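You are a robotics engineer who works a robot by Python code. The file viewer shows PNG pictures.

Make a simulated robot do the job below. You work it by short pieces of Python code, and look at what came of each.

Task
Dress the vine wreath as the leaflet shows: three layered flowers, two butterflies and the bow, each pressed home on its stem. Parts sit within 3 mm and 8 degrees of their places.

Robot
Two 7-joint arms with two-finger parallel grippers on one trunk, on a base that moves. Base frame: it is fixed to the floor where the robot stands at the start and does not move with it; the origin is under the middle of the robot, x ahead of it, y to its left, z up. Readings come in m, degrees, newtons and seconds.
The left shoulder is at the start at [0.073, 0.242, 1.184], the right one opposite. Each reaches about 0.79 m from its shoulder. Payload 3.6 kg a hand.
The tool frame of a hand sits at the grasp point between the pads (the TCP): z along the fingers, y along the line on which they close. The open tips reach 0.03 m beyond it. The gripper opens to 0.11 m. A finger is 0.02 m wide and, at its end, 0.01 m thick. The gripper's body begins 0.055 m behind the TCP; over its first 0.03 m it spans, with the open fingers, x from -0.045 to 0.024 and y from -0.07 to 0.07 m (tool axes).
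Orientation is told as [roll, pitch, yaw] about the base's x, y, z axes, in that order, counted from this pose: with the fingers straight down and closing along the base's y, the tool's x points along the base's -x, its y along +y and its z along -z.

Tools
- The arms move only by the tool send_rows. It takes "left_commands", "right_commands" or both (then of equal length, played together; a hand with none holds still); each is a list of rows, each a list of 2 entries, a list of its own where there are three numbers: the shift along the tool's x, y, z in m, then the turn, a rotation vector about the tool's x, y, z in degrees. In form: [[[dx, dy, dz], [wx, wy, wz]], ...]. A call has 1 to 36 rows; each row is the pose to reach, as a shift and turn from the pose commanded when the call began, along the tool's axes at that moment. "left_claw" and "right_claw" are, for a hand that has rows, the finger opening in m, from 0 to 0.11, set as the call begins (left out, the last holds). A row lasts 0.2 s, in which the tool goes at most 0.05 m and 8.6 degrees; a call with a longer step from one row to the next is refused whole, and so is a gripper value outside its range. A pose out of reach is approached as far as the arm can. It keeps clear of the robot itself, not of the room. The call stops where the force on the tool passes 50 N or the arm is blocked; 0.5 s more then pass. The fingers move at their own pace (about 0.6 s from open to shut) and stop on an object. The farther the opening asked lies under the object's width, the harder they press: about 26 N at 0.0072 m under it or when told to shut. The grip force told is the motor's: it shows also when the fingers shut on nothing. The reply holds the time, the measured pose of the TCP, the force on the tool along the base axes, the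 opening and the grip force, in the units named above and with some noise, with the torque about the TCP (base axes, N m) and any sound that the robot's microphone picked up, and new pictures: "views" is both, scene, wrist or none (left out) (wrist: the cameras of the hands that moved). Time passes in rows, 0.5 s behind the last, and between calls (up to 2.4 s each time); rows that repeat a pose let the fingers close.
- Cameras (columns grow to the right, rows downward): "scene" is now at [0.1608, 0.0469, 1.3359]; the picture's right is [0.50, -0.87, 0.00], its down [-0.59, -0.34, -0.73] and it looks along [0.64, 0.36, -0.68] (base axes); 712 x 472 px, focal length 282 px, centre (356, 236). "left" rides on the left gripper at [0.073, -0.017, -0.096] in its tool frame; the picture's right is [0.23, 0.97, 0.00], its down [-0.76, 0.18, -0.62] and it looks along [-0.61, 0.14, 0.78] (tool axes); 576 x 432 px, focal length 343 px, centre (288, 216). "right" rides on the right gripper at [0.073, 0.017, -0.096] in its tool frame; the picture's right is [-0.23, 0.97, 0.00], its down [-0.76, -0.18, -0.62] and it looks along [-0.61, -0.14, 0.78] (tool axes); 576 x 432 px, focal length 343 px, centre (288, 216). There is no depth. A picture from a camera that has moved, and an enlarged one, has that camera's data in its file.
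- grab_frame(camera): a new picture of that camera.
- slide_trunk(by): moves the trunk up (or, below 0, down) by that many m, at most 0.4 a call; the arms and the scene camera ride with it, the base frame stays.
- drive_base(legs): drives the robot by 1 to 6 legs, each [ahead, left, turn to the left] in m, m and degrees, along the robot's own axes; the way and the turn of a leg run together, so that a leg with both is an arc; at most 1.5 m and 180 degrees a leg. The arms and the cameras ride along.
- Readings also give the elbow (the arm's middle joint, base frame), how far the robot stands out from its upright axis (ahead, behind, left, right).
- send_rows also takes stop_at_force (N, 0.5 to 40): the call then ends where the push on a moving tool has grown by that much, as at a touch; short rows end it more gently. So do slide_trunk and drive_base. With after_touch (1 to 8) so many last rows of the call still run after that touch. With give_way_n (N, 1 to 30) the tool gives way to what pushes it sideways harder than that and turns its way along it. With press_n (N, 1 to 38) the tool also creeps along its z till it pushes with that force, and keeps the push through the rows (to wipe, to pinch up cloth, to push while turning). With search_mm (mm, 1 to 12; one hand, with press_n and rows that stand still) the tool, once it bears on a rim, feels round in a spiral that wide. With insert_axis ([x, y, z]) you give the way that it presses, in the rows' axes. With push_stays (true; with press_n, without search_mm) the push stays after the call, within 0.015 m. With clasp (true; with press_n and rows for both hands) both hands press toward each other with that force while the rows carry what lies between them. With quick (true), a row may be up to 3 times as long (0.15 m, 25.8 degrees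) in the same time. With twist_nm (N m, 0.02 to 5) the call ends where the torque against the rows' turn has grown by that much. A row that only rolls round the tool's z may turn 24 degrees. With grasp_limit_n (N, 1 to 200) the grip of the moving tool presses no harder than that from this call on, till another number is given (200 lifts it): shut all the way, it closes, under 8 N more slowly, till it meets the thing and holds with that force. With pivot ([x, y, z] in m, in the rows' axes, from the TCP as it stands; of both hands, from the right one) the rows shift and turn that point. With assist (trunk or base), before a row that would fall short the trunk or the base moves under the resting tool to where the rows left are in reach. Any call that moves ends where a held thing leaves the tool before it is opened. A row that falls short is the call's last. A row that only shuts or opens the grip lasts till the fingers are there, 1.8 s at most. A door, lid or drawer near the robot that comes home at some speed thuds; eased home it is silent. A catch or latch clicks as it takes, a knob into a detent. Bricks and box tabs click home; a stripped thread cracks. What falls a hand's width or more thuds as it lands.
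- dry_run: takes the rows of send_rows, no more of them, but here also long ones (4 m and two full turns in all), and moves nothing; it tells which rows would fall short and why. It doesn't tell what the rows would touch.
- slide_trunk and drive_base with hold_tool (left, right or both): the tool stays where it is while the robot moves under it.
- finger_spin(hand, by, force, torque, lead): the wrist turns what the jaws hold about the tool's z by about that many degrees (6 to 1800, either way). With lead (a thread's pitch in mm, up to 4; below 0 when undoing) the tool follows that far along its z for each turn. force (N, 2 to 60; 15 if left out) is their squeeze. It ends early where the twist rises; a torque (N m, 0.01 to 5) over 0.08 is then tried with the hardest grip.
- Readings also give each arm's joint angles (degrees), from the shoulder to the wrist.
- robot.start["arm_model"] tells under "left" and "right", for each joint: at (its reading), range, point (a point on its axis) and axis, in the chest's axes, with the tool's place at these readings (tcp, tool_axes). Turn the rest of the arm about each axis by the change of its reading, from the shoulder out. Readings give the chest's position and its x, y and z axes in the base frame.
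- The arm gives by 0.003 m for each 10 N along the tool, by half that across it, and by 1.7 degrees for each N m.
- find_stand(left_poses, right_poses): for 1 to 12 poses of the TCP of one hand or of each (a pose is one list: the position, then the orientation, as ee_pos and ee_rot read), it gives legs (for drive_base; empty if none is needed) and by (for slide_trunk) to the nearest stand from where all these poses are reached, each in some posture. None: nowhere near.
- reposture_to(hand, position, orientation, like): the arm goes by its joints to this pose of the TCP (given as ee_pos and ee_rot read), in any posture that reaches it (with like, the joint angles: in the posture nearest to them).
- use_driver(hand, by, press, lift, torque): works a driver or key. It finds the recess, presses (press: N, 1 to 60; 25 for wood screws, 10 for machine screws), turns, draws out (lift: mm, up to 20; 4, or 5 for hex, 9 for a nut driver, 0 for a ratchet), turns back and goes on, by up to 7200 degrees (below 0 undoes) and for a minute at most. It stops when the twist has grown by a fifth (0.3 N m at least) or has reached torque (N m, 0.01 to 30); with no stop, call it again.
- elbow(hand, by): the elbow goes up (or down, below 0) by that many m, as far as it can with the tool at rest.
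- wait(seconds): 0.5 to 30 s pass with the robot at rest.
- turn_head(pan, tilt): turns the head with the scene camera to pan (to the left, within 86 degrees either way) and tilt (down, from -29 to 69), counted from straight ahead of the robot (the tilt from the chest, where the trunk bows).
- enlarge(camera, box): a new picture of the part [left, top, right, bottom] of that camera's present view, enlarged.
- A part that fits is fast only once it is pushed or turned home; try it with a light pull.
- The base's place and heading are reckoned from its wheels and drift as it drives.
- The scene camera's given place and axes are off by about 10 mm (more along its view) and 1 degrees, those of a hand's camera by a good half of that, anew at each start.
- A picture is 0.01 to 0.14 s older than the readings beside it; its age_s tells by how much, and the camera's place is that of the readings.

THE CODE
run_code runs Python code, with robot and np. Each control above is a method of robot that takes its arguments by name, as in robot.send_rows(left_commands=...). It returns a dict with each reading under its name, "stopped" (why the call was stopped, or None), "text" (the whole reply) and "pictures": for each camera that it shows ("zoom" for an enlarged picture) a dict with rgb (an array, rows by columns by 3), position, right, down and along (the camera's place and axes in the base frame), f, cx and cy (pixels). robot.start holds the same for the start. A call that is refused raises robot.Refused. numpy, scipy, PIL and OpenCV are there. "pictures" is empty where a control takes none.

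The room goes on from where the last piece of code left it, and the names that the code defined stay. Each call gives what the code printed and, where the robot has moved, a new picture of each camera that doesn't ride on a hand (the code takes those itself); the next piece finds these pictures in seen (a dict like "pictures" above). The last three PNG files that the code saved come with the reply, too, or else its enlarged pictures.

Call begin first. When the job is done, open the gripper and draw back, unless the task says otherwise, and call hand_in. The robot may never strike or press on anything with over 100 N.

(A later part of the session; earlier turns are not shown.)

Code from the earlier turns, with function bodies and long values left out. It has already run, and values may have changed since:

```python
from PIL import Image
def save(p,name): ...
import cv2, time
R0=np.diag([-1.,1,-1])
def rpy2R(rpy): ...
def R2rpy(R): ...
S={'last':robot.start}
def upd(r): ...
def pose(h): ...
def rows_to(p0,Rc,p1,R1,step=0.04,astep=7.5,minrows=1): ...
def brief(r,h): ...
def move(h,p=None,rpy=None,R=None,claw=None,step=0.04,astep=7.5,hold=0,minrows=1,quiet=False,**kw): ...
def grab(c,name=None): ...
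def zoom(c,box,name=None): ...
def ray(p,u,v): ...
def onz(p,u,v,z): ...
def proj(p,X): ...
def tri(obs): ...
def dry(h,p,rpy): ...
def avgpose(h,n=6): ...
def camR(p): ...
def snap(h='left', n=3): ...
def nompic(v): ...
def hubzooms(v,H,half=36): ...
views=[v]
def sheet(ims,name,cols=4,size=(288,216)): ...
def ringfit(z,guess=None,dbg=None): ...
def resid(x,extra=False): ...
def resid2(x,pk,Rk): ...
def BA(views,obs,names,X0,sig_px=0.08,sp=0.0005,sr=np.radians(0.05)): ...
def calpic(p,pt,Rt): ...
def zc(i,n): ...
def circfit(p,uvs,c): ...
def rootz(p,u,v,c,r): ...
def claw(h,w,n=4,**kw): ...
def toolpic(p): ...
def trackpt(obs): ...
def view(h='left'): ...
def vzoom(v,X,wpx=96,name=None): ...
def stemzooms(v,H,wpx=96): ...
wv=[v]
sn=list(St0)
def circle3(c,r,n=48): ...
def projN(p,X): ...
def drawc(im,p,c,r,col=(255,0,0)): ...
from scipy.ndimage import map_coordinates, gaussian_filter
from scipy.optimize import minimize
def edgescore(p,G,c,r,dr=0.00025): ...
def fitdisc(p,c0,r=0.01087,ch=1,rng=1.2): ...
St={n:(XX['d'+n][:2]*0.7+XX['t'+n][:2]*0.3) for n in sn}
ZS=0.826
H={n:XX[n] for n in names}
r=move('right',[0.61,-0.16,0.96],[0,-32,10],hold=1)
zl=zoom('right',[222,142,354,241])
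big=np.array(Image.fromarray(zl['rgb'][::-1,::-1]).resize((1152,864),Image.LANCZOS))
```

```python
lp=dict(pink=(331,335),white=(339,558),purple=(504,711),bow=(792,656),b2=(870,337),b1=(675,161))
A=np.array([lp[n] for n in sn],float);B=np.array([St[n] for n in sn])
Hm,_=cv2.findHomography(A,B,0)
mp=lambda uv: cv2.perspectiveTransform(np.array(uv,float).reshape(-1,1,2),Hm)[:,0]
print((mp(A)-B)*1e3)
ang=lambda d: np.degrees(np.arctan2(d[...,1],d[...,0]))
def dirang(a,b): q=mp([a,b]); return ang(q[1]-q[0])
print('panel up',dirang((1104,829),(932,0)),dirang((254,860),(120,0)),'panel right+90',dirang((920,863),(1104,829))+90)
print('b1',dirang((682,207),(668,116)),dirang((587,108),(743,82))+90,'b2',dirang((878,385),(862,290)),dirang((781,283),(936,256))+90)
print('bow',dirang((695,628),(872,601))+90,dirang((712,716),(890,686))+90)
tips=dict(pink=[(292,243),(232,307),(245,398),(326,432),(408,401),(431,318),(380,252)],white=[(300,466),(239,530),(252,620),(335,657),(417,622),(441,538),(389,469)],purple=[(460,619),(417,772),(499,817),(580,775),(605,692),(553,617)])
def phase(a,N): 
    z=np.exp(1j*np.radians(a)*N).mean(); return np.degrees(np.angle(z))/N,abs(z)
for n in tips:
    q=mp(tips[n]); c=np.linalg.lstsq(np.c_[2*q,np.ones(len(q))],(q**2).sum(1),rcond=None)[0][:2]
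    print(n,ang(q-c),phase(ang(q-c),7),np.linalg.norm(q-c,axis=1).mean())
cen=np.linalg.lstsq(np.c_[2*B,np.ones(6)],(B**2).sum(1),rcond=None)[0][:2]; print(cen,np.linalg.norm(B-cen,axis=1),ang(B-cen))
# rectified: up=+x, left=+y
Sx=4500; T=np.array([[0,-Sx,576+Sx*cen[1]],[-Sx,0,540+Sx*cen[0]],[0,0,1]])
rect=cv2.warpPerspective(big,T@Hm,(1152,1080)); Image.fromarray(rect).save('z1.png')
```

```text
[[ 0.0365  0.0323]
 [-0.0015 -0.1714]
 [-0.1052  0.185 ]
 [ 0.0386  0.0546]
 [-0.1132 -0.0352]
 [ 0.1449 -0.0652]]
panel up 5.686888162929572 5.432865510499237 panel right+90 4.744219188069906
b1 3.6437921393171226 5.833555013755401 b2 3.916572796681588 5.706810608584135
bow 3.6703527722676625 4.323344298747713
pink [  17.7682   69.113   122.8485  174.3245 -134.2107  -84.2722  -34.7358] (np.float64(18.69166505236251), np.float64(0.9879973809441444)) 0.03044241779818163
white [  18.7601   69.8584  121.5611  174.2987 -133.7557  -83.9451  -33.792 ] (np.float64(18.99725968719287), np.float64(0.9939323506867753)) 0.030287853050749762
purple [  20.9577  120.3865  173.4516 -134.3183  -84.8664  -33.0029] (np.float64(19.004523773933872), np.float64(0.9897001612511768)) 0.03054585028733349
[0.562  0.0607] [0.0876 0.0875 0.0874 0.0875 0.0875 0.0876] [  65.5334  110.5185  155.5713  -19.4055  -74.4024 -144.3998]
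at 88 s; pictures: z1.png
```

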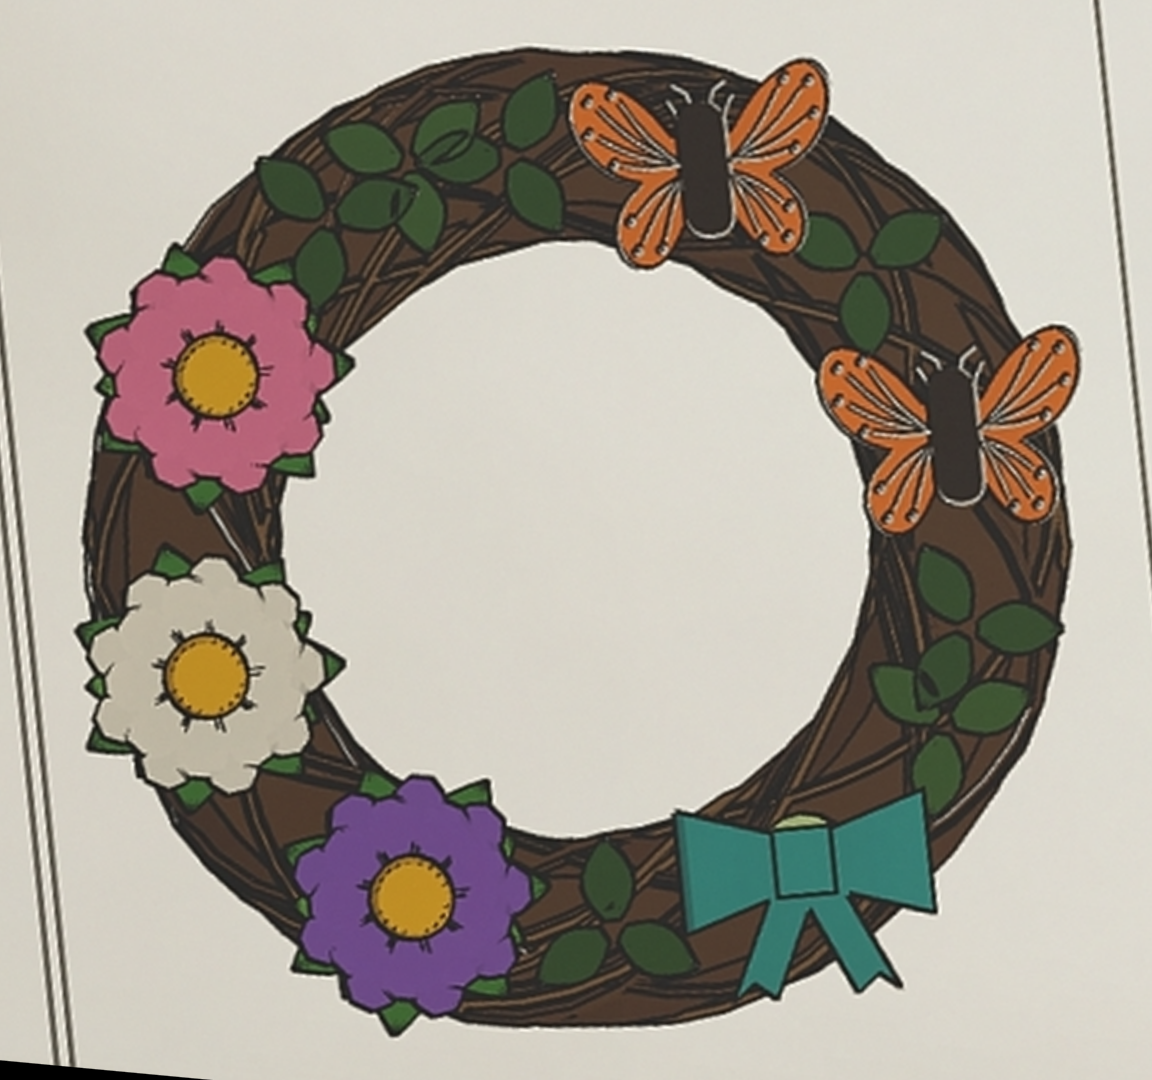

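```python
PSI=5.55; PH_LEAF=PSI-90; PH_FL=PSI-90
r=move('right',[0.45,-0.22,1.06],[0,-10,0])
r=move('right',[0.32,-0.28,1.10],[0,0,-20]); print(r['right_joint angles'],r['right_elbow'])
def topdown(p,c,z,half=0.04,res=0.0002):
    n=int(2*half/res); g=(np.arange(n)+0.5)*res-half
    Yy,Xx=np.meshgrid(-g,-g)
    Q=np.c_[c[0]+Xx.ravel(),c[1]+Yy.ravel(),np.full(n*n,z)]
    q=(projN(p,Q)-0.5).astype(np.float32)
    return cv2.remap(p['rgb'],q[:,0].reshape(n,n),q[:,1].reshape(n,n),cv2.INTER_CUBIC)
def petalphase(p,c,ztop,kind):
    # phase of the lower ring of petals, from the upper ring's outline
    N,rr,dz=(7,0.0285,-0.0044) if kind=='leaf' else (9,0.0255,-0.004)
    a=np.arange(0,360,1.); out=[]
    Q=np.c_[c[0]+rr*np.cos(np.radians(a)),c[1]+rr*np.sin(np.radians(a)),np.full(360,ztop+dz)]
    q=projN(p,Q)-0.5; im=p['rgb'].astype(float)
    col=np.array([map_coordinates(im[...,k],[q[:,1],q[:,0]],order=1,mode='nearest') for k in range(3)]).T
    s=(col.max(1)-col.min(1))/(col.max(1)+10) if kind!='white' else col.mean(1)
    o,d=np.array(p['position']),None
    near=np.cos(np.radians(a)-np.arctan2(o[1]-c[1],o[0]-c[0]))>-0.2
    s=s-s[near].mean()
    z=(s*near*np.exp(1j*np.radians(a)*N)).sum()
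    return np.degrees(np.angle(z))/N
r=move('left',[H['leaf2'][0],H['leaf2'][1],0.90],[0,0,0],hold=1); print(r['left_joint angles'],r['left_elbow'])
v=view(); z=vzoom(v,H['leaf2'],192,'z1.png')
print(petalphase(z,H['leaf2'],0.8176,'leaf'))
Image.fromarray(topdown(z,H['leaf2'],0.8134,res=0.0001)).save('z2.png')
for n in ['leaf1','leaf2','leaf3','pink','purple','white']:
    k='leaf' if 'leaf' in n else ('white' if n=='white' else 'fl')
    print(n,[round(petalphase(calpic(vv['z'][n],vv['pb'],vv['Rb']),H[n],0.8176,k),1) for vv in views if n in vv['z']])
```

```text
right pos [0.4494, -0.2201, 1.061] rot [0.3, -10.3, -0.2] F [0.4, -0.2, 0.5] M [-0.01, -0.01, -0.01] w 0.1103 ff 0.1 stopped None t 89.0
right pos [0.3178, -0.2798, 1.0998] rot [-0.3, 0.0, -20.0] F [-0.3, 0.3, 0.9] M [-0.01, -0.02, 0.0] w 0.1103 ff 0.0 stopped None t 90.5
[155.7, 77.9, -130.3, 129.3, -111.9, 118.6, -172.5] [0.0522, -0.388, 1.2509]
left pos [0.6195, 0.485, 0.9002] rot [0.0, 0.1, 0.1] F [-1.6, 0.3, 0.8] M [-0.02, 0.0, -0.01] w 0.1099 ff 0.1 stopped None t 91.7
[61.8, 91.1, -72.7, 113.0, 107.8, -85.7, 68.7] [0.4044, 0.6538, 1.1796]
22.808031543256114
leaf1 [np.float64(23.0), np.float64(23.1), np.float64(24.9), np.float64(22.4), np.float64(22.3), np.float64(23.3), np.float64(23.1), np.float64(20.3), np.float64(22.8)]
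leaf2 [np.float64(22.9), np.float64(24.5), np.float64(20.0), np.float64(21.8), np.float64(23.1), np.float64(22.5), np.float64(22.5), np.float64(21.4), np.float64(23.0)]
leaf3 [np.float64(-19.9), np.float64(-18.7), np.float64(-20.4), np.float64(-17.9), np.float64(-20.1), np.float64(-19.6)]
pink [np.float64(0.7), np.float64(-0.5), np.float64(0.5), np.float64(0.4), np.float64(0.3), np.float64(2.5), np.float64(0.1)]
purple [np.float64(0.1), np.float64(0.0), np.float64(0.2), np.float64(-0.0), np.float64(0.3), np.float64(0.2), np.float64(0.1)]
white [np.float64(8.3), np.float64(7.7), np.float64(8.4), np.float64(8.2), np.float64(8.4), np.float64(9.8), np.float64(8.3)]
at 92 s; pictures: scene, z1.png, z2.png
```

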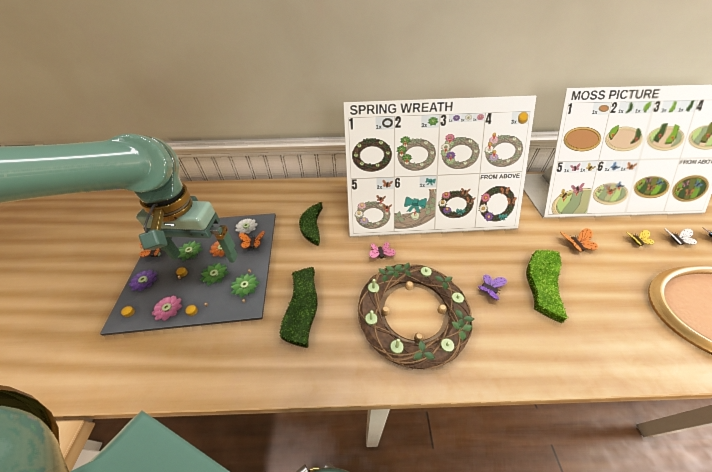

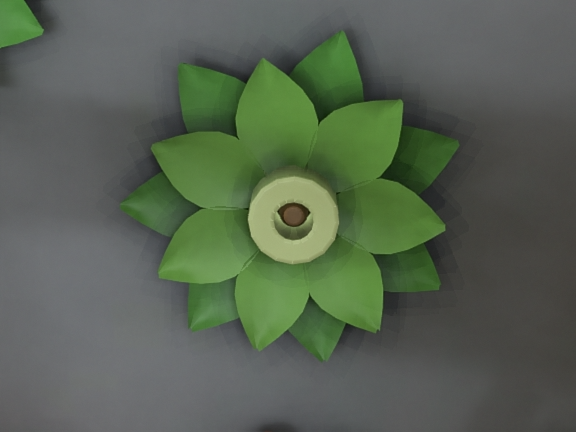

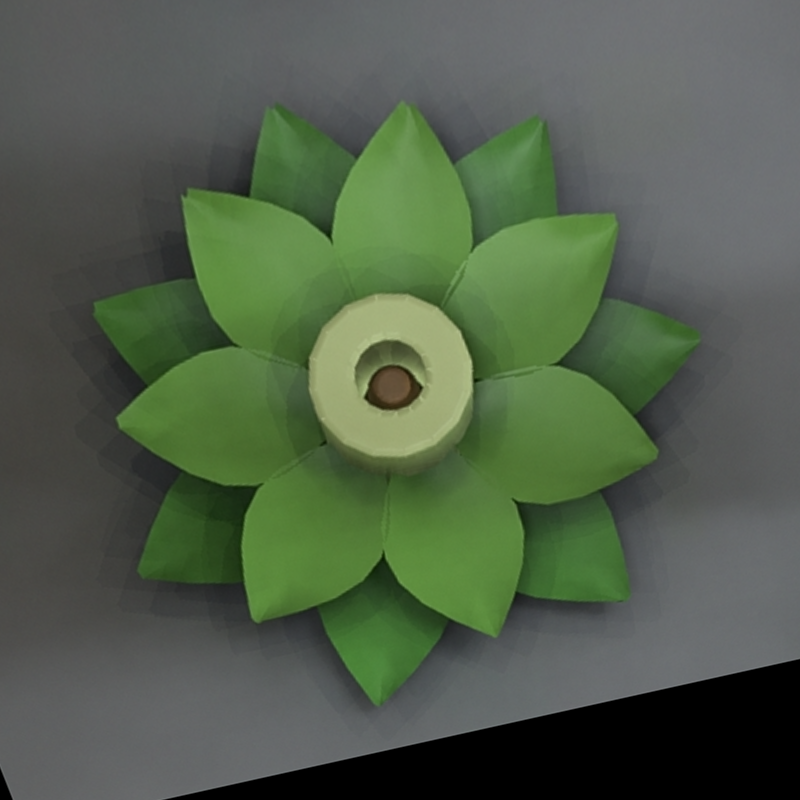

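```python
def rel(dw=(0,0,0),R=None,h='left',step=0.02,astep=6,hold=1,claw=None,quiet=False,minrows=1,**kw):
    p0,Rc=pose(h)
    rows=rows_to(p0,Rc,p0+np.array(dw),Rc if R is None else R,step,astep,minrows)
    rows+=[rows[-1]]*hold
    a={h+'_commands':rows}
    if claw is not None: a[h+'_claw']=claw
    r=upd(robot.send_rows(**a,**kw))
    if not quiet: brief(r,h)
    return r
def hubfit(z,c0,ro=0.00755,ri=0.00375,freez=False,mask=None):
    im=z['rgb'].astype(float); G=gaussian_filter(im[...,0]*0.5+im[...,1]*0.5,1.0)
    if mask is None: mask=np.ones(90,bool)
    def es(c,r,dr=0.00018):
        a=projN(z,circle3(c,r-dr,90))-0.5;b=projN(z,circle3(c,r+dr,90))-0.5
        d=map_coordinates(G,[a[:,1],a[:,0]],order=1,mode='nearest')-map_coordinates(G,[b[:,1],b[:,0]],order=1,mode='nearest')
        return d
    def sc(x):
        c=np.r_[x[:2]/1e3,c0[2]]
        return -(np.mean(np.tanh(np.abs(es(c,ro+0.0002))/30)[mask])+np.mean(np.tanh(-es(c,ri-0.0002)/30)))
    best=None
    for d in [(0,0),(1,0),(-1,0),(0,1),(0,-1)]:
        x0=np.array(c0[:2])*1e3+d
        s=minimize(sc,x0,method='Nelder-Mead',options=dict(initial_simplex=x0+np.r_[np.zeros((1,2)),np.eye(2)*0.5],xatol=0.01,fatol=1e-4))
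        if best is None or s.fun<best.fun: best=s
    return np.r_[best.x/1e3,c0[2]],-best.fun
def ring3(z,c0):
    f=ringfit(z,proj(z,c0))
    Q=np.array([onz(z,u,w,c0[2]) for u,w in f['co'][::3]])[:,:2]
    s=np.linalg.lstsq(np.c_[2*Q,np.ones(len(Q))],(Q**2).sum(1),rcond=None)[0]
    return np.r_[s[:2],c0[2]],np.sqrt(s[2]+s[:2]@s[:2]),f['res']
def tipof(v): return v['pm']+v['Rm'][:,2]*0.030
z=vzoom(v,H['leaf2'],96); c,sco=hubfit(z,H['leaf2']); print(c,sco,ring3(z,H['leaf2']),tipof(v))
d=c-tipof(v)+[0,0,0.012]
r=rel(d,R=rpy2R([0,0,0]),claw=0.03,hold=2)
v=view(); z=vzoom(v,H['leaf2'],96); c,sco=hubfit(z,H['leaf2']); print(c,sco,ring3(z,H['leaf2']),tipof(v),R2rpy(v['Rm']))
im=z['rgb'].copy(); drawc(im,z,c,0.00775); drawc(im,z,c,0.00355); Image.fromarray(im).save('z1.png'); save(v['pic'],'z2.png')
```

```text
[0.6186 0.4864 0.8177] 1.4514792754789139 (array([0.6185, 0.4861, 0.8177]), np.float64(0.007618305609788053), np.float64(0.8452468928794905)) [0.6193 0.4852 0.8704]
left pos [0.6187, 0.4859, 0.8584] rot [0.0, 0.2, 0.1] F [0.2, 0.4, 0.5] M [0.01, -0.04, 0.03] w 0.03 ff 0.0 stopped None t 93.2
[0.6191 0.4852 0.8177] 1.0872360375963483 (array([0.6188, 0.4849, 0.8177]), np.float64(0.007406650192509676), np.float64(4.2810976823775775)) [0.6189 0.4861 0.8292] [0.0255 0.1089 0.0083]
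at 94 s; pictures: scene, z1.png, z2.png
```

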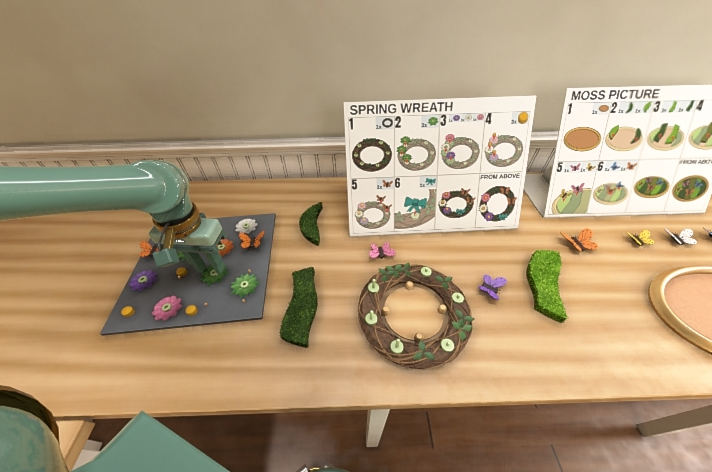

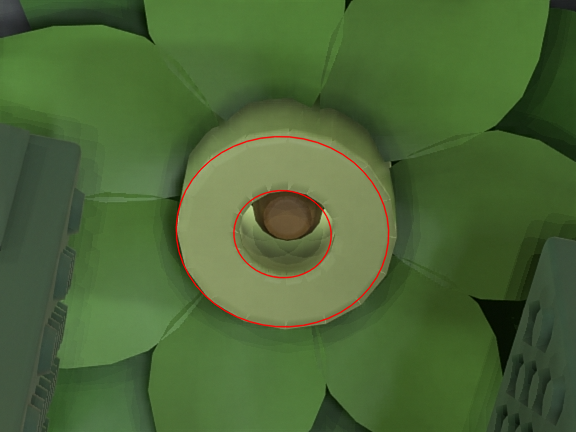

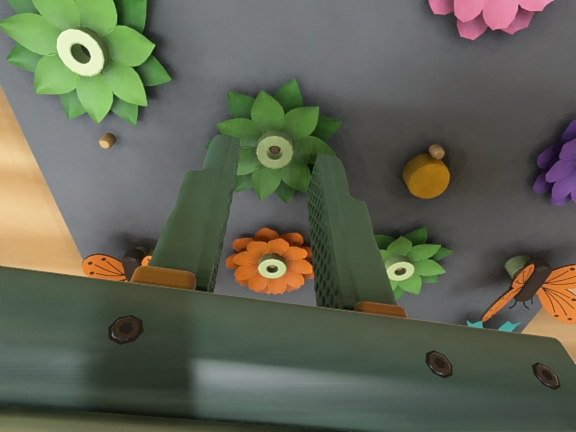

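```python
d=c-tipof(v); d[1]+=0.0003; d[2]=-0.008
r=rel(d,claw=0.021,hold=2)
v=view(); print('tip',tipof(v))
def creep(dist,per=0.0005,stop=2.0,h='left',**kw):
    n=int(round(dist/per)); rows=[[[0,0,per*(i+1)],[0,0,0]] for i in range(n)]
    r=upd(robot.send_rows(**{h+'_commands':rows},stop_at_force=stop,**kw)); brief(r,h); return r
r=creep(0.0085)
print(r['text'])
v=view(); print('tip',tipof(v),S['last']['left_contact_force']); z=vzoom(v,H['leaf2'],192,'z1.png')
sc=grab('scene'); u,w=proj(sc,H['leaf2']); zoom('scene',[u-45,w-30,u+45,w+30],'z2.png')
```

```text
left pos [0.6185, 0.4857, 0.8507] rot [0.1, -0.1, 0.0] F [-1.4, 0.9, 0.4] M [0.0, 0.01, -0.02] w 0.0207 ff 0.1 stopped None t 94.6
tip [0.6185 0.4864 0.821 ]
left pos [0.6205, 0.4868, 0.8477] rot [0.1, -0.1, 0.0] F [-1.0, -0.1, 1.1] M [-0.01, 0.03, -0.02] w 0.0207 ff 0.7 stopped stopped in row 6 (left hand): the force on the tool changed by as much as was asked; the commanded pose now lies on the row's line, as far along as the tool got t 96.9
clock: 96.9
left_ee_pos: [0.6205, 0.4868, 0.8477]
left_ee_rot: [0.1, -0.1, 0.0]
left_contact_force: [-1.0, -0.1, 1.1]
left_moment: [-0.01, 0.03, -0.02]
left_grip_width: 0.0207
left_finger_force: 0.7
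left_joint angles: [57.0, 87.6, -76.0, 109.1, 100.2, -76.5, 66.0]
left_elbow: [0.4131, 0.6461, 1.1662]
right_ee_pos: [0.3204, -0.2795, 1.0998]
right_ee_rot: [-0.4, 0.4, -19.8]
right_contact_force: [-0.2, 0.0, 0.4]
right_moment: [0.03, 0.02, 0.02]
right_grip_width: 0.1103
right_finger_force: 0.1
right_joint angles: [155.6, 77.5, -130.3, 129.0, -111.6, 118.7, -172.7]
right_elbow: [0.0547, -0.3878, 1.2507]
left joints allow a turn about the tool's z of: [230.0, -100.0]
trunk travel left (down, up): [-0.303, 0.46]
robot x, y, heading: [0.1205, 0.1675, -20.8]
stands out: [0.415, 0.324, 0.613, 0.613]
chest position: [0.1687, 0.149, 1.1896]
chest axes: [[0.9259, -0.3491, -0.1447], [0.3528, 0.9357, 0.0001], [0.1353, -0.0511, 0.9895]]
head pan, tilt: [25.0, 48.1]
stopped in row 6 (left hand): the force on the tool changed by as much as was asked; the commanded pose now lies on the row's line, as far along as the tool got
tip [0.6202 0.4871 0.8175] [-0.6, 0.8, 0.4]
at 97 s; pictures: scene, z1.png, z2.png
```

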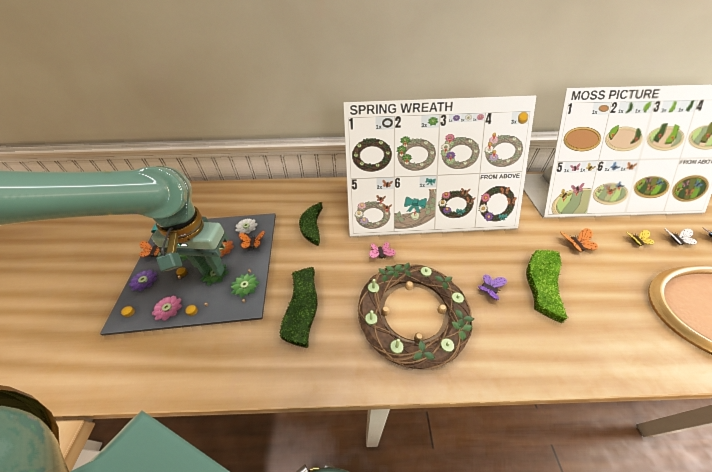

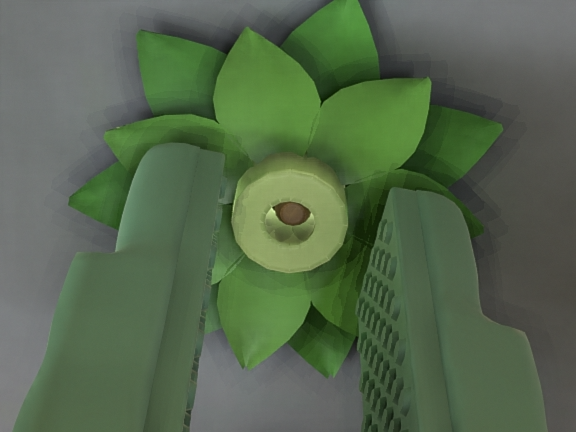

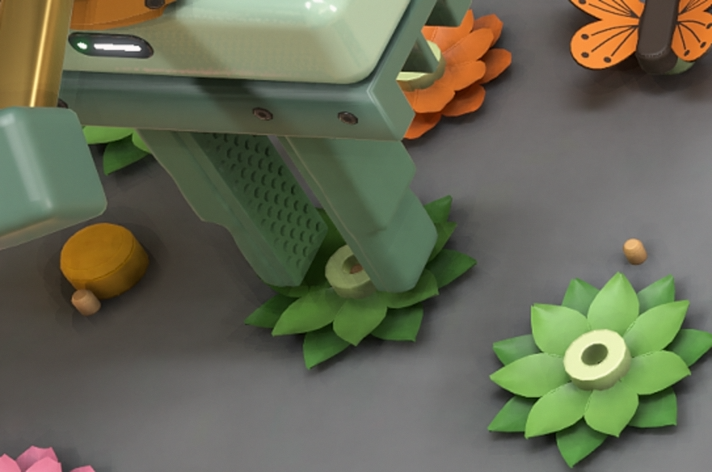

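```python
def stepz(dz,h='left',n=3,dxy=(0,0)):
    r=upd(robot.send_rows(**{h+'_commands':[[[dxy[0],dxy[1],dz],[0,0,0]]]*n})); return r
def hubtool(v,z,c0):
    c,sco=hubfit(z,c0); return (v['Rm'].T@(c-v['pm']))*1e3
for i in range(8):
    r=stepz(0.0005); F=r['left_contact_force']
    v=view(); print(i,'tip',tipof(v),F,S['last']['left_contact_force'],S['last']['left_moment'],r['chest position'])
    if S['last']['left_contact_force'][2]>3: break
print(r['text'][-300:])
z=vzoom(v,H['leaf2'],192,'z1.png')
sc=grab('scene'); u,w=proj(sc,H['leaf2']); zoom('scene',[u-45,w-30,u+45,w+30],'z2.png')
```

```text
0 tip [0.619  0.4865 0.8175] [-1.6, -0.6, 0.9] [0.0, 0.3, 0.5] [-0.03, 0.02, -0.02] [0.1687, 0.149, 1.1896]
1 tip [0.619  0.4864 0.8175] [0.6, 0.2, 1.1] [-0.2, 0.7, 2.3] [-0.01, 0.0, -0.01] [0.1687, 0.1491, 1.1896]
2 tip [0.6191 0.4864 0.8175] [-0.7, 1.3, 3.8] [-1.1, 1.0, 4.8] [-0.03, 0.04, 0.01] [0.1685, 0.149, 1.1897]
-100.0]
trunk travel left (down, up): [-0.303, 0.46]
robot x, y, heading: [0.1205, 0.1675, -20.8]
stands out: [0.415, 0.324, 0.613, 0.613]
chest position: [0.1685, 0.149, 1.1897]
chest axes: [[0.9259, -0.349, -0.1445], [0.3527, 0.9357, 0.0001], [0.1351, -0.0511, 0.9895]]
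head pan, tilt: [25.0, 48.1]
at 101 s; pictures: scene, z1.png, z2.png
```

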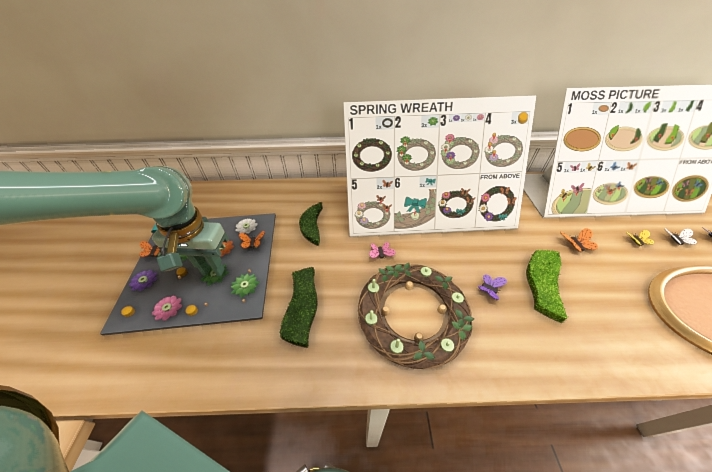

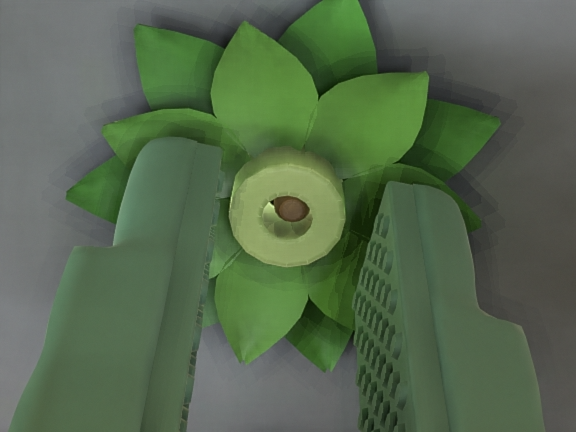

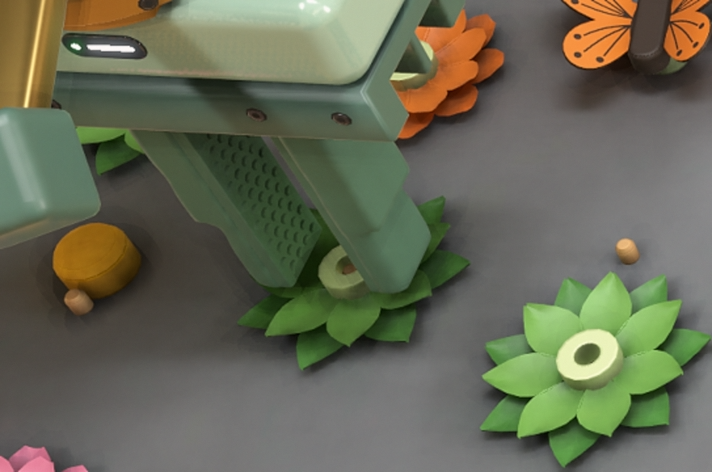

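```python
r=rel([0,0,0.03])
print('peg',tri([(wv[3]['z']['white'],506,370),(wv[1]['z']['white'],22,264),(wv[0]['z']['white'],16,326)]))
print('foliage tip',tri([(wv[3]['z']['pink'],2*197,2*(820-648)),(wv[1]['z']['pink'],2*62,2*(329-216)),(wv[0]['z']['pink'],2*62,2*130)]))
c0=np.array([0.64,0.52,0])
def tdmap(p,c,z,half,res,grid=0.02):
    im=topdown(p,c,z,half,res).copy(); n=im.shape[0]
    for g in np.arange(np.ceil((c[0]-half)/grid)*grid,c[0]+half,grid):
        y=int((c[0]+half-g)/res); cv2.line(im,(0,y),(12,y),(255,255,0),1); cv2.putText(im,f"{g:.2f}",(14,y+4),0,0.4,(255,255,0),1)
    for g in np.arange(np.ceil((c[1]-half)/grid)*grid,c[1]+half,grid):
        x=int((c[1]+half-g)/res); cv2.line(im,(x,0),(x,12),(255,255,0),1); cv2.putText(im,f"{g:.2f}",(x-14,24),0,0.4,(255,255,0),1)
    return im
Image.fromarray(tdmap(views[8]['cal'],c0,0.814,0.18,0.00036)).save('z1.png')
Image.fromarray(tdmap(wv[3]['cal'],np.r_[cen,0],0.826,0.15,0.0003)).save('z2.png')
```

```text
left pos [0.6185, 0.4859, 0.8777] rot [0.2, -0.2, 0.0] F [0.5, -0.8, -0.1] M [-0.02, 0.01, 0.01] w 0.0207 ff 0.1 stopped None t 101.8
peg (array([0.5555, 0.1155, 0.8172]), [array([0.5, 1.4]), array([ 7.1, -0.6]), array([-6.3,  0.1])])
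foliage tip (array([0.612 , 0.1183, 0.8261]), [array([-6., -6.]), array([2.7, 3.4]), array([-6.3,  2.5])])
at 102 s; pictures: scene, z1.png, z2.png
```

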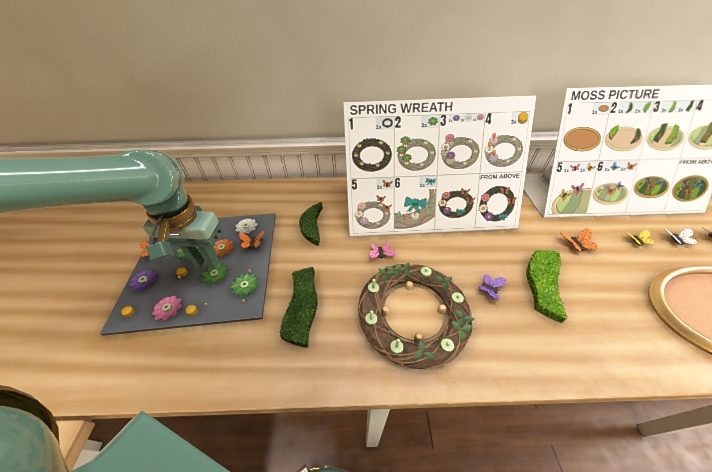

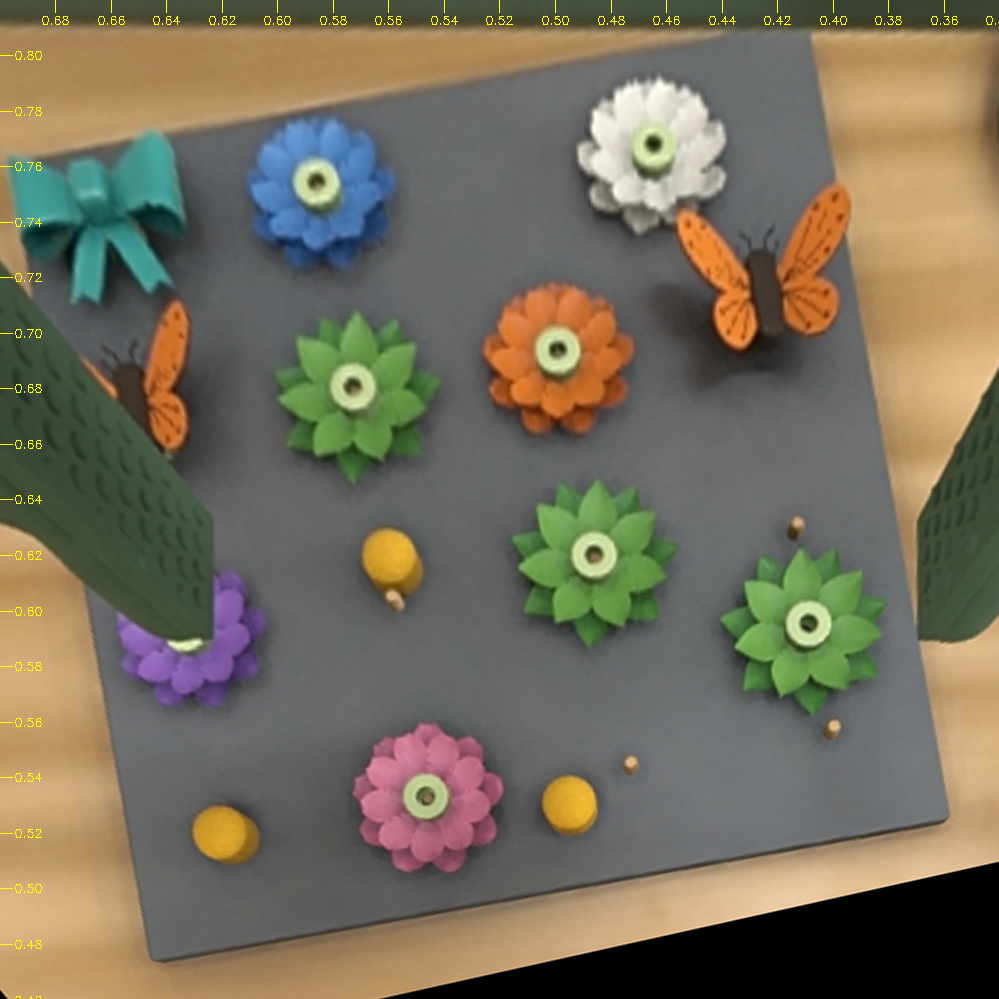

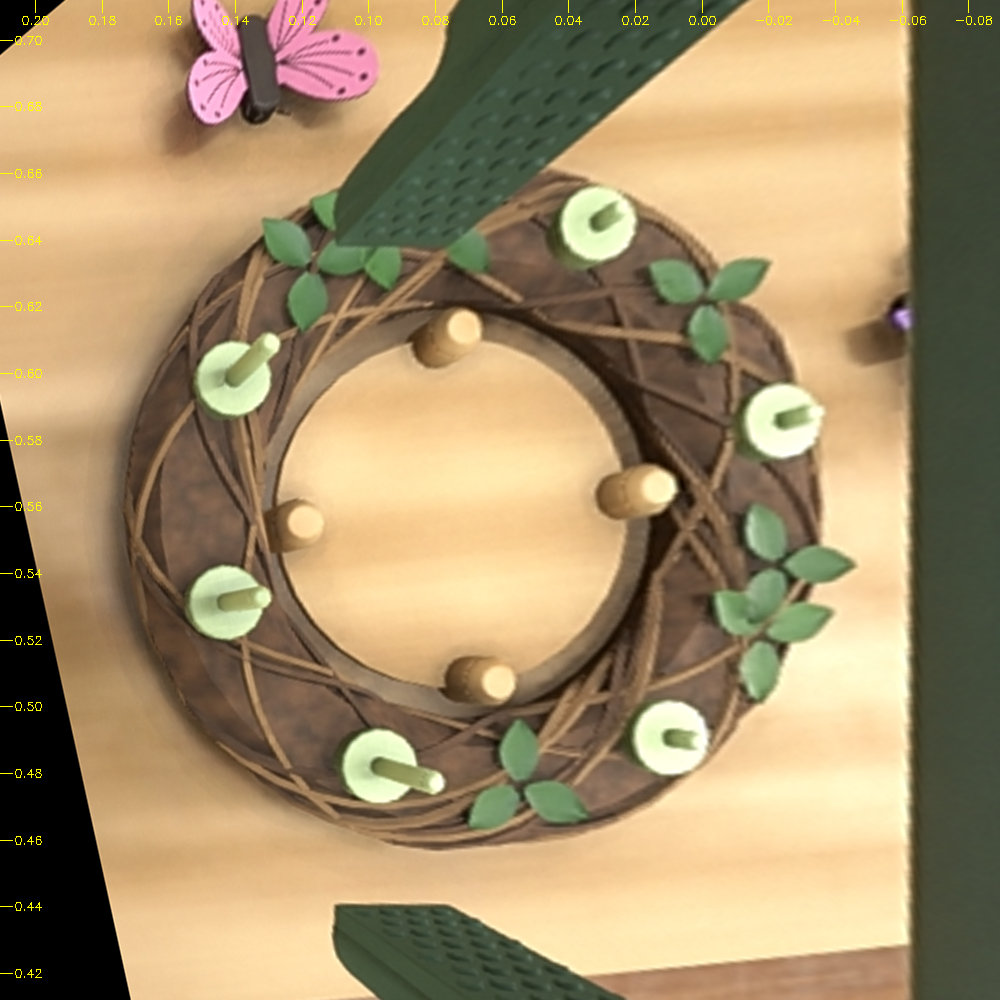

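```python
def align_over(c0,yaw,ztip,w=None,fit=None,n=1,wpx=96):
    # bring the fingertips' midpoint over the measured point
    for i in range(n):
        v=view(); z=vzoom(v,c0,wpx); c,sco=(fit or hubfit)(z,c0)
        Rt=rpy2R([0,0,yaw]); tgt=np.r_[c[:2],ztip+0.030]
        d=tgt-v['pm']; print('seen',c,round(sco,2),'move',d*1e3)
        r=rel(d,R=Rt,claw=w,hold=2)
    return c
def hubfit(z,c0,mask=None):
    im=gaussian_filter(z['rgb'].astype(float),(1,1,0))
    o=np.array(z['position']); an=np.arctan2(o[1]-c0[1],o[0]-c0[0]); a=np.linspace(0,2*np.pi,90,endpoint=False)
    near=np.cos(a-an)
    def samp(Q):
        q=projN(z,Q)-0.5; return np.array([map_coordinates(im[...,k],[q[:,1],q[:,0]],order=1,mode='nearest') for k in range(3)]).T
    def es(c,r,dr=0.00018): return np.linalg.norm(samp(circle3(c,r-dr,90))-samp(circle3(c,r+dr,90)),axis=1)
    def sc(x):
        c=np.r_[x[:2]/1e3,c0[2]]
        return -(np.mean(np.tanh(es(c-[0,0,0.0003],0.0079)/50)[near<0.15])+0.5*np.mean(np.tanh(es(c,0.00355)/50)[near>0.2]))
    best=None
    for d in [(0,0),(1,0),(-1,0),(0,1),(0,-1),(2,0),(-2,0),(0,2),(0,-2)]:
        x0=np.array(c0[:2])*1e3+d
        s=minimize(sc,x0,method='Nelder-Mead',options=dict(initial_simplex=x0+np.r_[np.zeros((1,2)),np.eye(2)*0.5],xatol=0.01,fatol=1e-4))
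        if best is None or s.fun<best.fun: best=s
    return np.r_[best.x/1e3,c0[2]],-best.fun
def showhub(z,c,name='z1.png'):
    im=z['rgb'].copy(); drawc(im,z,c-[0,0,0.0003],0.0079); drawc(im,z,c,0.00355); Image.fromarray(im).save(name)
def scz(X,name,half=45):
    sc=grab('scene'); u,w=proj(sc,X); return zoom('scene',[u-half,w-half*2/3,u+half,w+half*2/3],name)
c=align_over(H['leaf2'],10,0.826,w=0.074)
v=view(); z=vzoom(v,H['leaf2'],96); c,sco=hubfit(z,H['leaf2']); showhub(z,c); print(c,sco,tipof(v))
d=c-tipof(v); d[2]=0; print(d)
r=rel(d,hold=1)
v=view(); dz=tipof(v)[2]-0.8095; print(dz)
r=creep(dz,per=dz/10,stop=3)
v=view(); print(tipof(v),S['last']['left_contact_force']); vzoom(v,H['leaf2'],288,'z2.png'); scz(H['leaf2'],'z3.png')
```

```text
seen [0.6187 0.4848 0.8177] 1.37 move [ -0.0388  -0.8711 -21.1905]
left pos [0.6191, 0.4858, 0.8563] rot [0.0, 0.1, 10.3] F [-0.2, -0.2, 0.8] M [0.02, 0.05, -0.02] w 0.0746 ff 0.0 stopped None t 103.2
[0.6184 0.4858 0.8177] 1.3922099007418467 [0.6185 0.486  0.826 ]
[-0.0001 -0.0002  0.    ]
left pos [0.6189, 0.4858, 0.8561] rot [0.1, -0.1, 10.2] F [-0.7, -0.1, 0.5] M [0.0, -0.03, 0.01] w 0.0746 ff 0.0 stopped None t 104.2
0.01658028372791609
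left pos [0.6193, 0.4853, 0.8396] rot [0.1, -0.1, 10.2] F [0.1, 0.2, 0.3] M [-0.01, -0.02, 0.0] w 0.0745 ff 0.1 stopped None t 107.0
[0.6187 0.4858 0.81  ] [-0.9, 0.6, 1.1]
at 107 s; pictures: scene, z1.png, z2.png, z3.png
```

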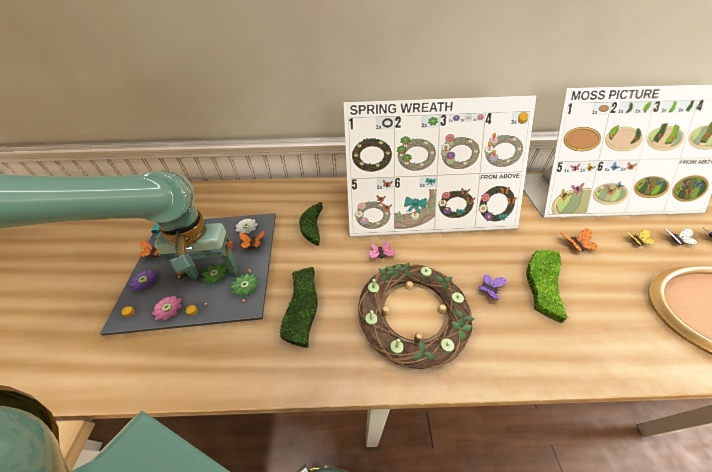

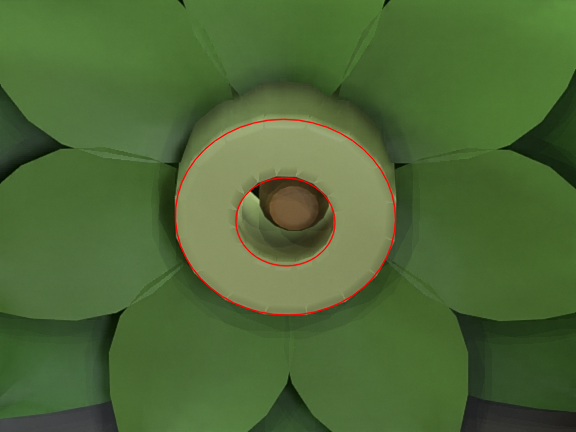

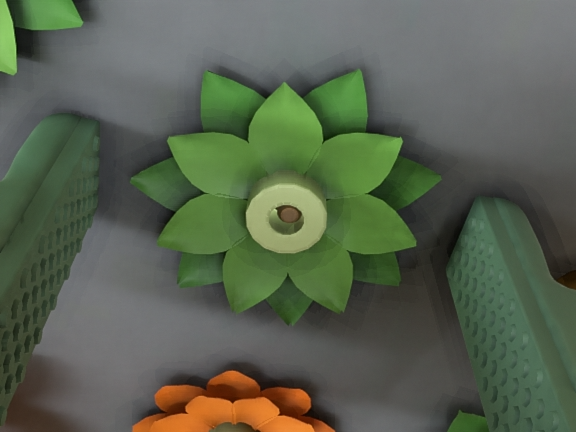

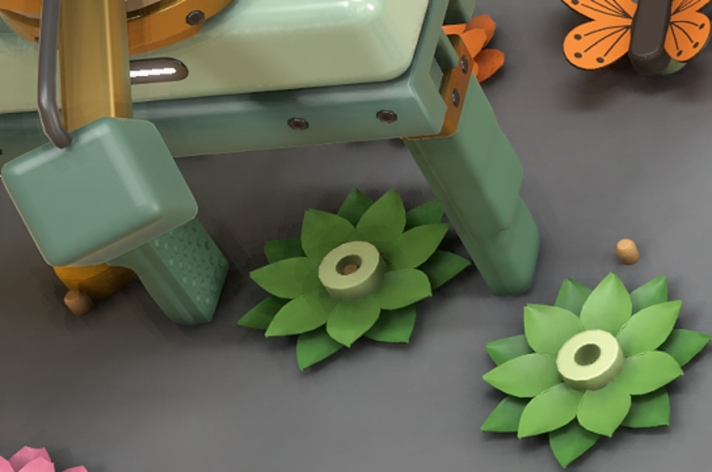

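```python
r=claw('left',0.0,n=8,grasp_limit_n=8); brief(r,'left')
v=view(); print(tipof(v),S['last']['left_contact_force'],S['last']['left_grip_width'],S['last']['left_finger_force']); vzoom(v,H['leaf2'],240,'z2.png'); scz(H['leaf2'],'z3.png')
z=vzoom(v,H['leaf2'],96); c,sco=hubfit(z,H['leaf2']); showhub(z,c); print(c,sco,v['Rm'].T@(c-v['pm']))
```

```text
left pos [0.6197, 0.4849, 0.8395] rot [0.0, 0.0, 10.1] F [-1.1, 0.4, 0.7] M [0.0, 0.0, -0.02] w 0.0556 ff 7.2 stopped None t 110.4
[0.619  0.4853 0.81  ] [0.4, 0.1, 2.3] 0.0556 7.5
[0.6196 0.4854 0.8177] 1.3774053148129661 [-0.0006  0.0001  0.0223]
at 111 s; pictures: scene, z2.png, z3.png, z1.png
```

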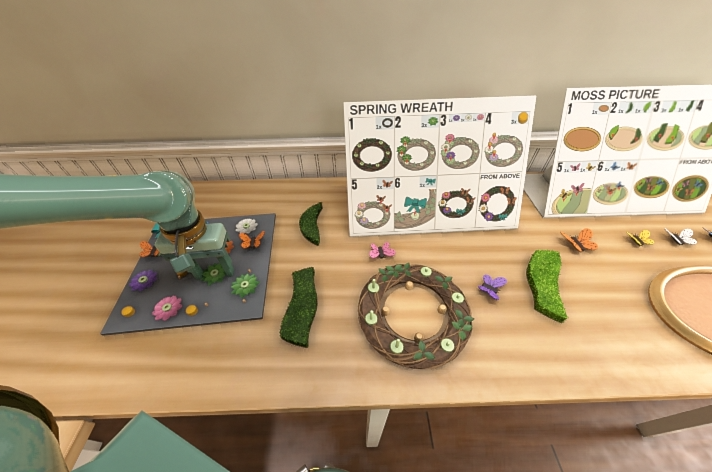

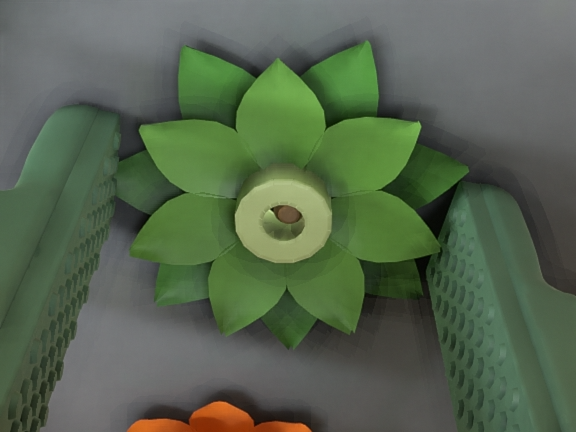

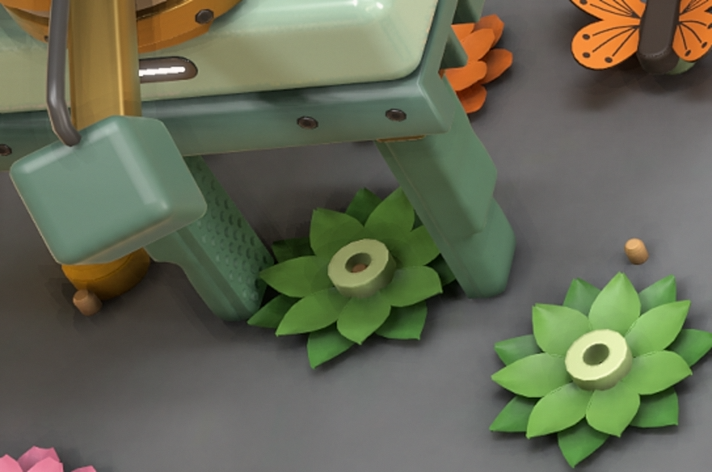

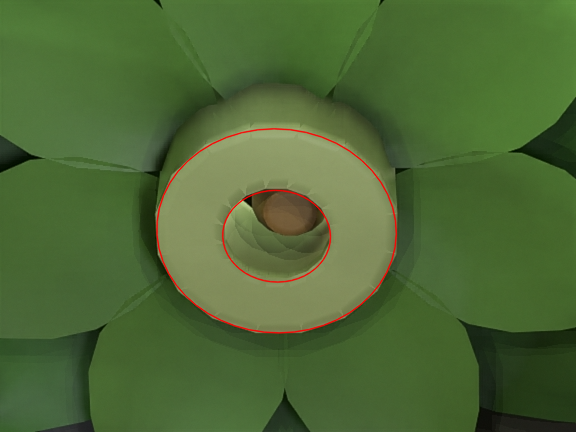

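```python
r=claw('left',0.0,n=4,grasp_limit_n=20); brief(r,'left')
r=rel([0,0,0.012],step=0.002,hold=1)
r=rel([0,0,0.05],step=0.015,hold=1)
def held(z0=0.0223,name='z1.png',c0=(0,0)):
    p=toolpic(grab('left')); u,w=proj(p,[c0[0],c0[1],z0]); z=zoom('left',[int(u-48),int(w-36),int(u-48)+96,int(w-36)+72])
    zz=calpic(z,np.zeros(3),R0)   # upright virtual frame
    c,sco=hubfit(zz,R0@np.array([c0[0],c0[1],z0])); 
    if name: showhub(zz,c,name)
    return R0@c,sco
print(held())
v=view(); save(v['pic'],'z2.png'); scz(tipof(v),'z3.png')
```

```text
left pos [0.6199, 0.4847, 0.8379] rot [0.0, 0.0, 10.1] F [-0.2, 1.3, 1.1] M [-0.04, 0.01, 0.0] w 0.0552 ff 17.9 stopped None t 111.8
left pos [0.6186, 0.485, 0.8494] rot [0.0, 0.0, 10.1] F [0.8, -0.5, 0.1] M [0.01, 0.0, -0.01] w 0.0552 ff 16.9 stopped None t 113.5
left pos [0.62, 0.4847, 0.9014] rot [0.0, 0.0, 10.1] F [0.3, -0.6, 0.5] M [-0.01, -0.03, 0.0] w 0.0552 ff 17.6 stopped None t 114.7
(array([-0.0005,  0.0001,  0.0223]), np.float64(1.2925592790049363))
at 115 s; pictures: scene, z1.png, z2.png, z3.png
```

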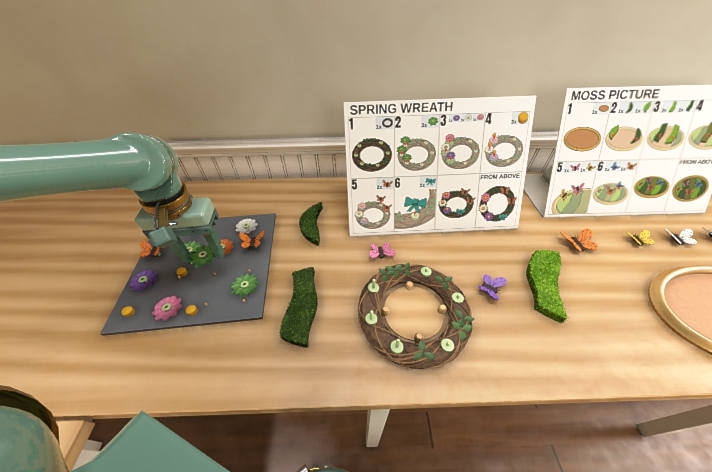

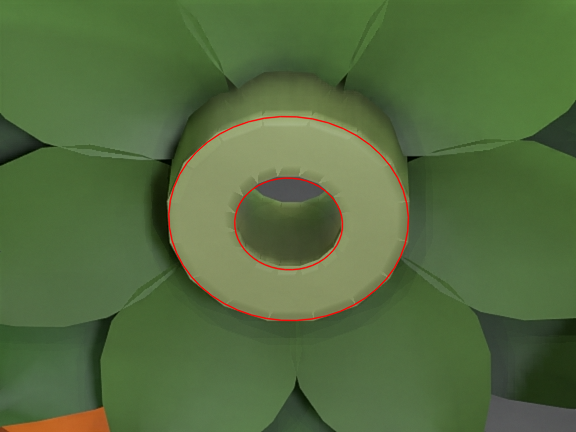

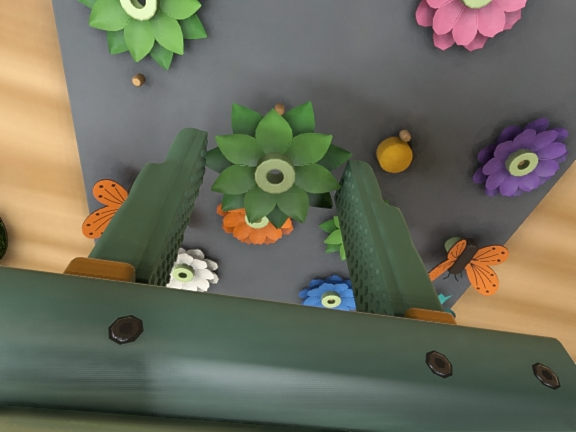

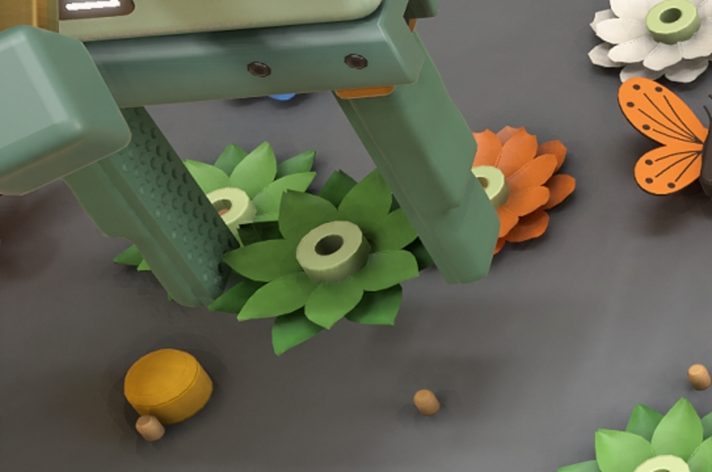

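```python
def fwd(yaw): return np.array([np.cos(np.radians(yaw)),np.sin(np.radians(yaw)),0])
def goto(p,yaw,step=0.03,hold=1,claw=None,pitch=0):
    r=move('left',p,[0,pitch,yaw],step=step,astep=6,hold=hold,claw=claw)
    print('   j',r['left_joint angles'],'elbow',r['left_elbow'],'chest',r['chest position'])
    return r
hz=0.0223; hub_t=held(hz,None)[0]
yaw=5.6; n='white'
goto([0.60,0.46,0.95],yaw)
goto(np.r_[St[n],0.95]+0.03*fwd(yaw),yaw)
goto(np.r_[St[n],0.897]+0.03*fwd(yaw),yaw,step=0.015)
v=view(); z=vzoom(v,np.r_[St[n],ZS],96); c,sco=fitdisc(z,np.r_[St[n],ZS]); print(c,sco,St[n],v['pm'],R2rpy(v['Rm']))
im=z['rgb'].copy(); drawc(im,z,c,0.01087); drawc(im,z,c+[0,0,0.026],0.002,(0,0,255)); Image.fromarray(im).save('z1.png'); save(v['pic'],'z2.png')
print(held(hz,None))
```

```text
left pos [0.5984, 0.4612, 0.9495] rot [0.0, -0.1, 5.8] F [0.8, -0.7, 0.3] M [0.05, 0.02, -0.04] w 0.0552 ff 17.9 stopped None t 116.1
   j [62.3, 93.8, -64.8, 122.0, 114.8, -95.3, 84.2] elbow [0.3936, 0.6556, 1.1938] chest [0.169, 0.1492, 1.1896]
left pos [0.5617, 0.1447, 0.9494] rot [0.0, 0.0, 5.4] F [0.1, -0.6, 0.4] M [0.0, -0.03, 0.01] w 0.0552 ff 17.7 stopped None t 118.9
   j [80.7, 36.9, -78.7, 115.6, 117.9, -118.9, 142.9] elbow [0.5662, 0.4333, 1.1127] chest [0.1679, 0.151, 1.1917]
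left pos [0.5604, 0.1457, 0.8977] rot [0.0, 0.0, 5.4] F [0.4, -0.1, -0.4] M [0.01, -0.02, 0.0] w 0.0552 ff 16.8 stopped None t 120.3
   j [72.7, 36.5, -78.4, 113.6, 108.1, -115.6, 138.7] elbow [0.5582, 0.4335, 1.075] chest [0.1682, 0.1485, 1.1883]
[0.5311 0.1434 0.826 ] 0.94210754369611 [0.5313 0.1426] [0.5606 0.1457 0.8968] [0.0046 0.0142 5.3837]
(array([-0.0005,  0.0001,  0.0223]), np.float64(1.2828922480071612))
at 121 s; pictures: scene, z1.png, z2.png
```

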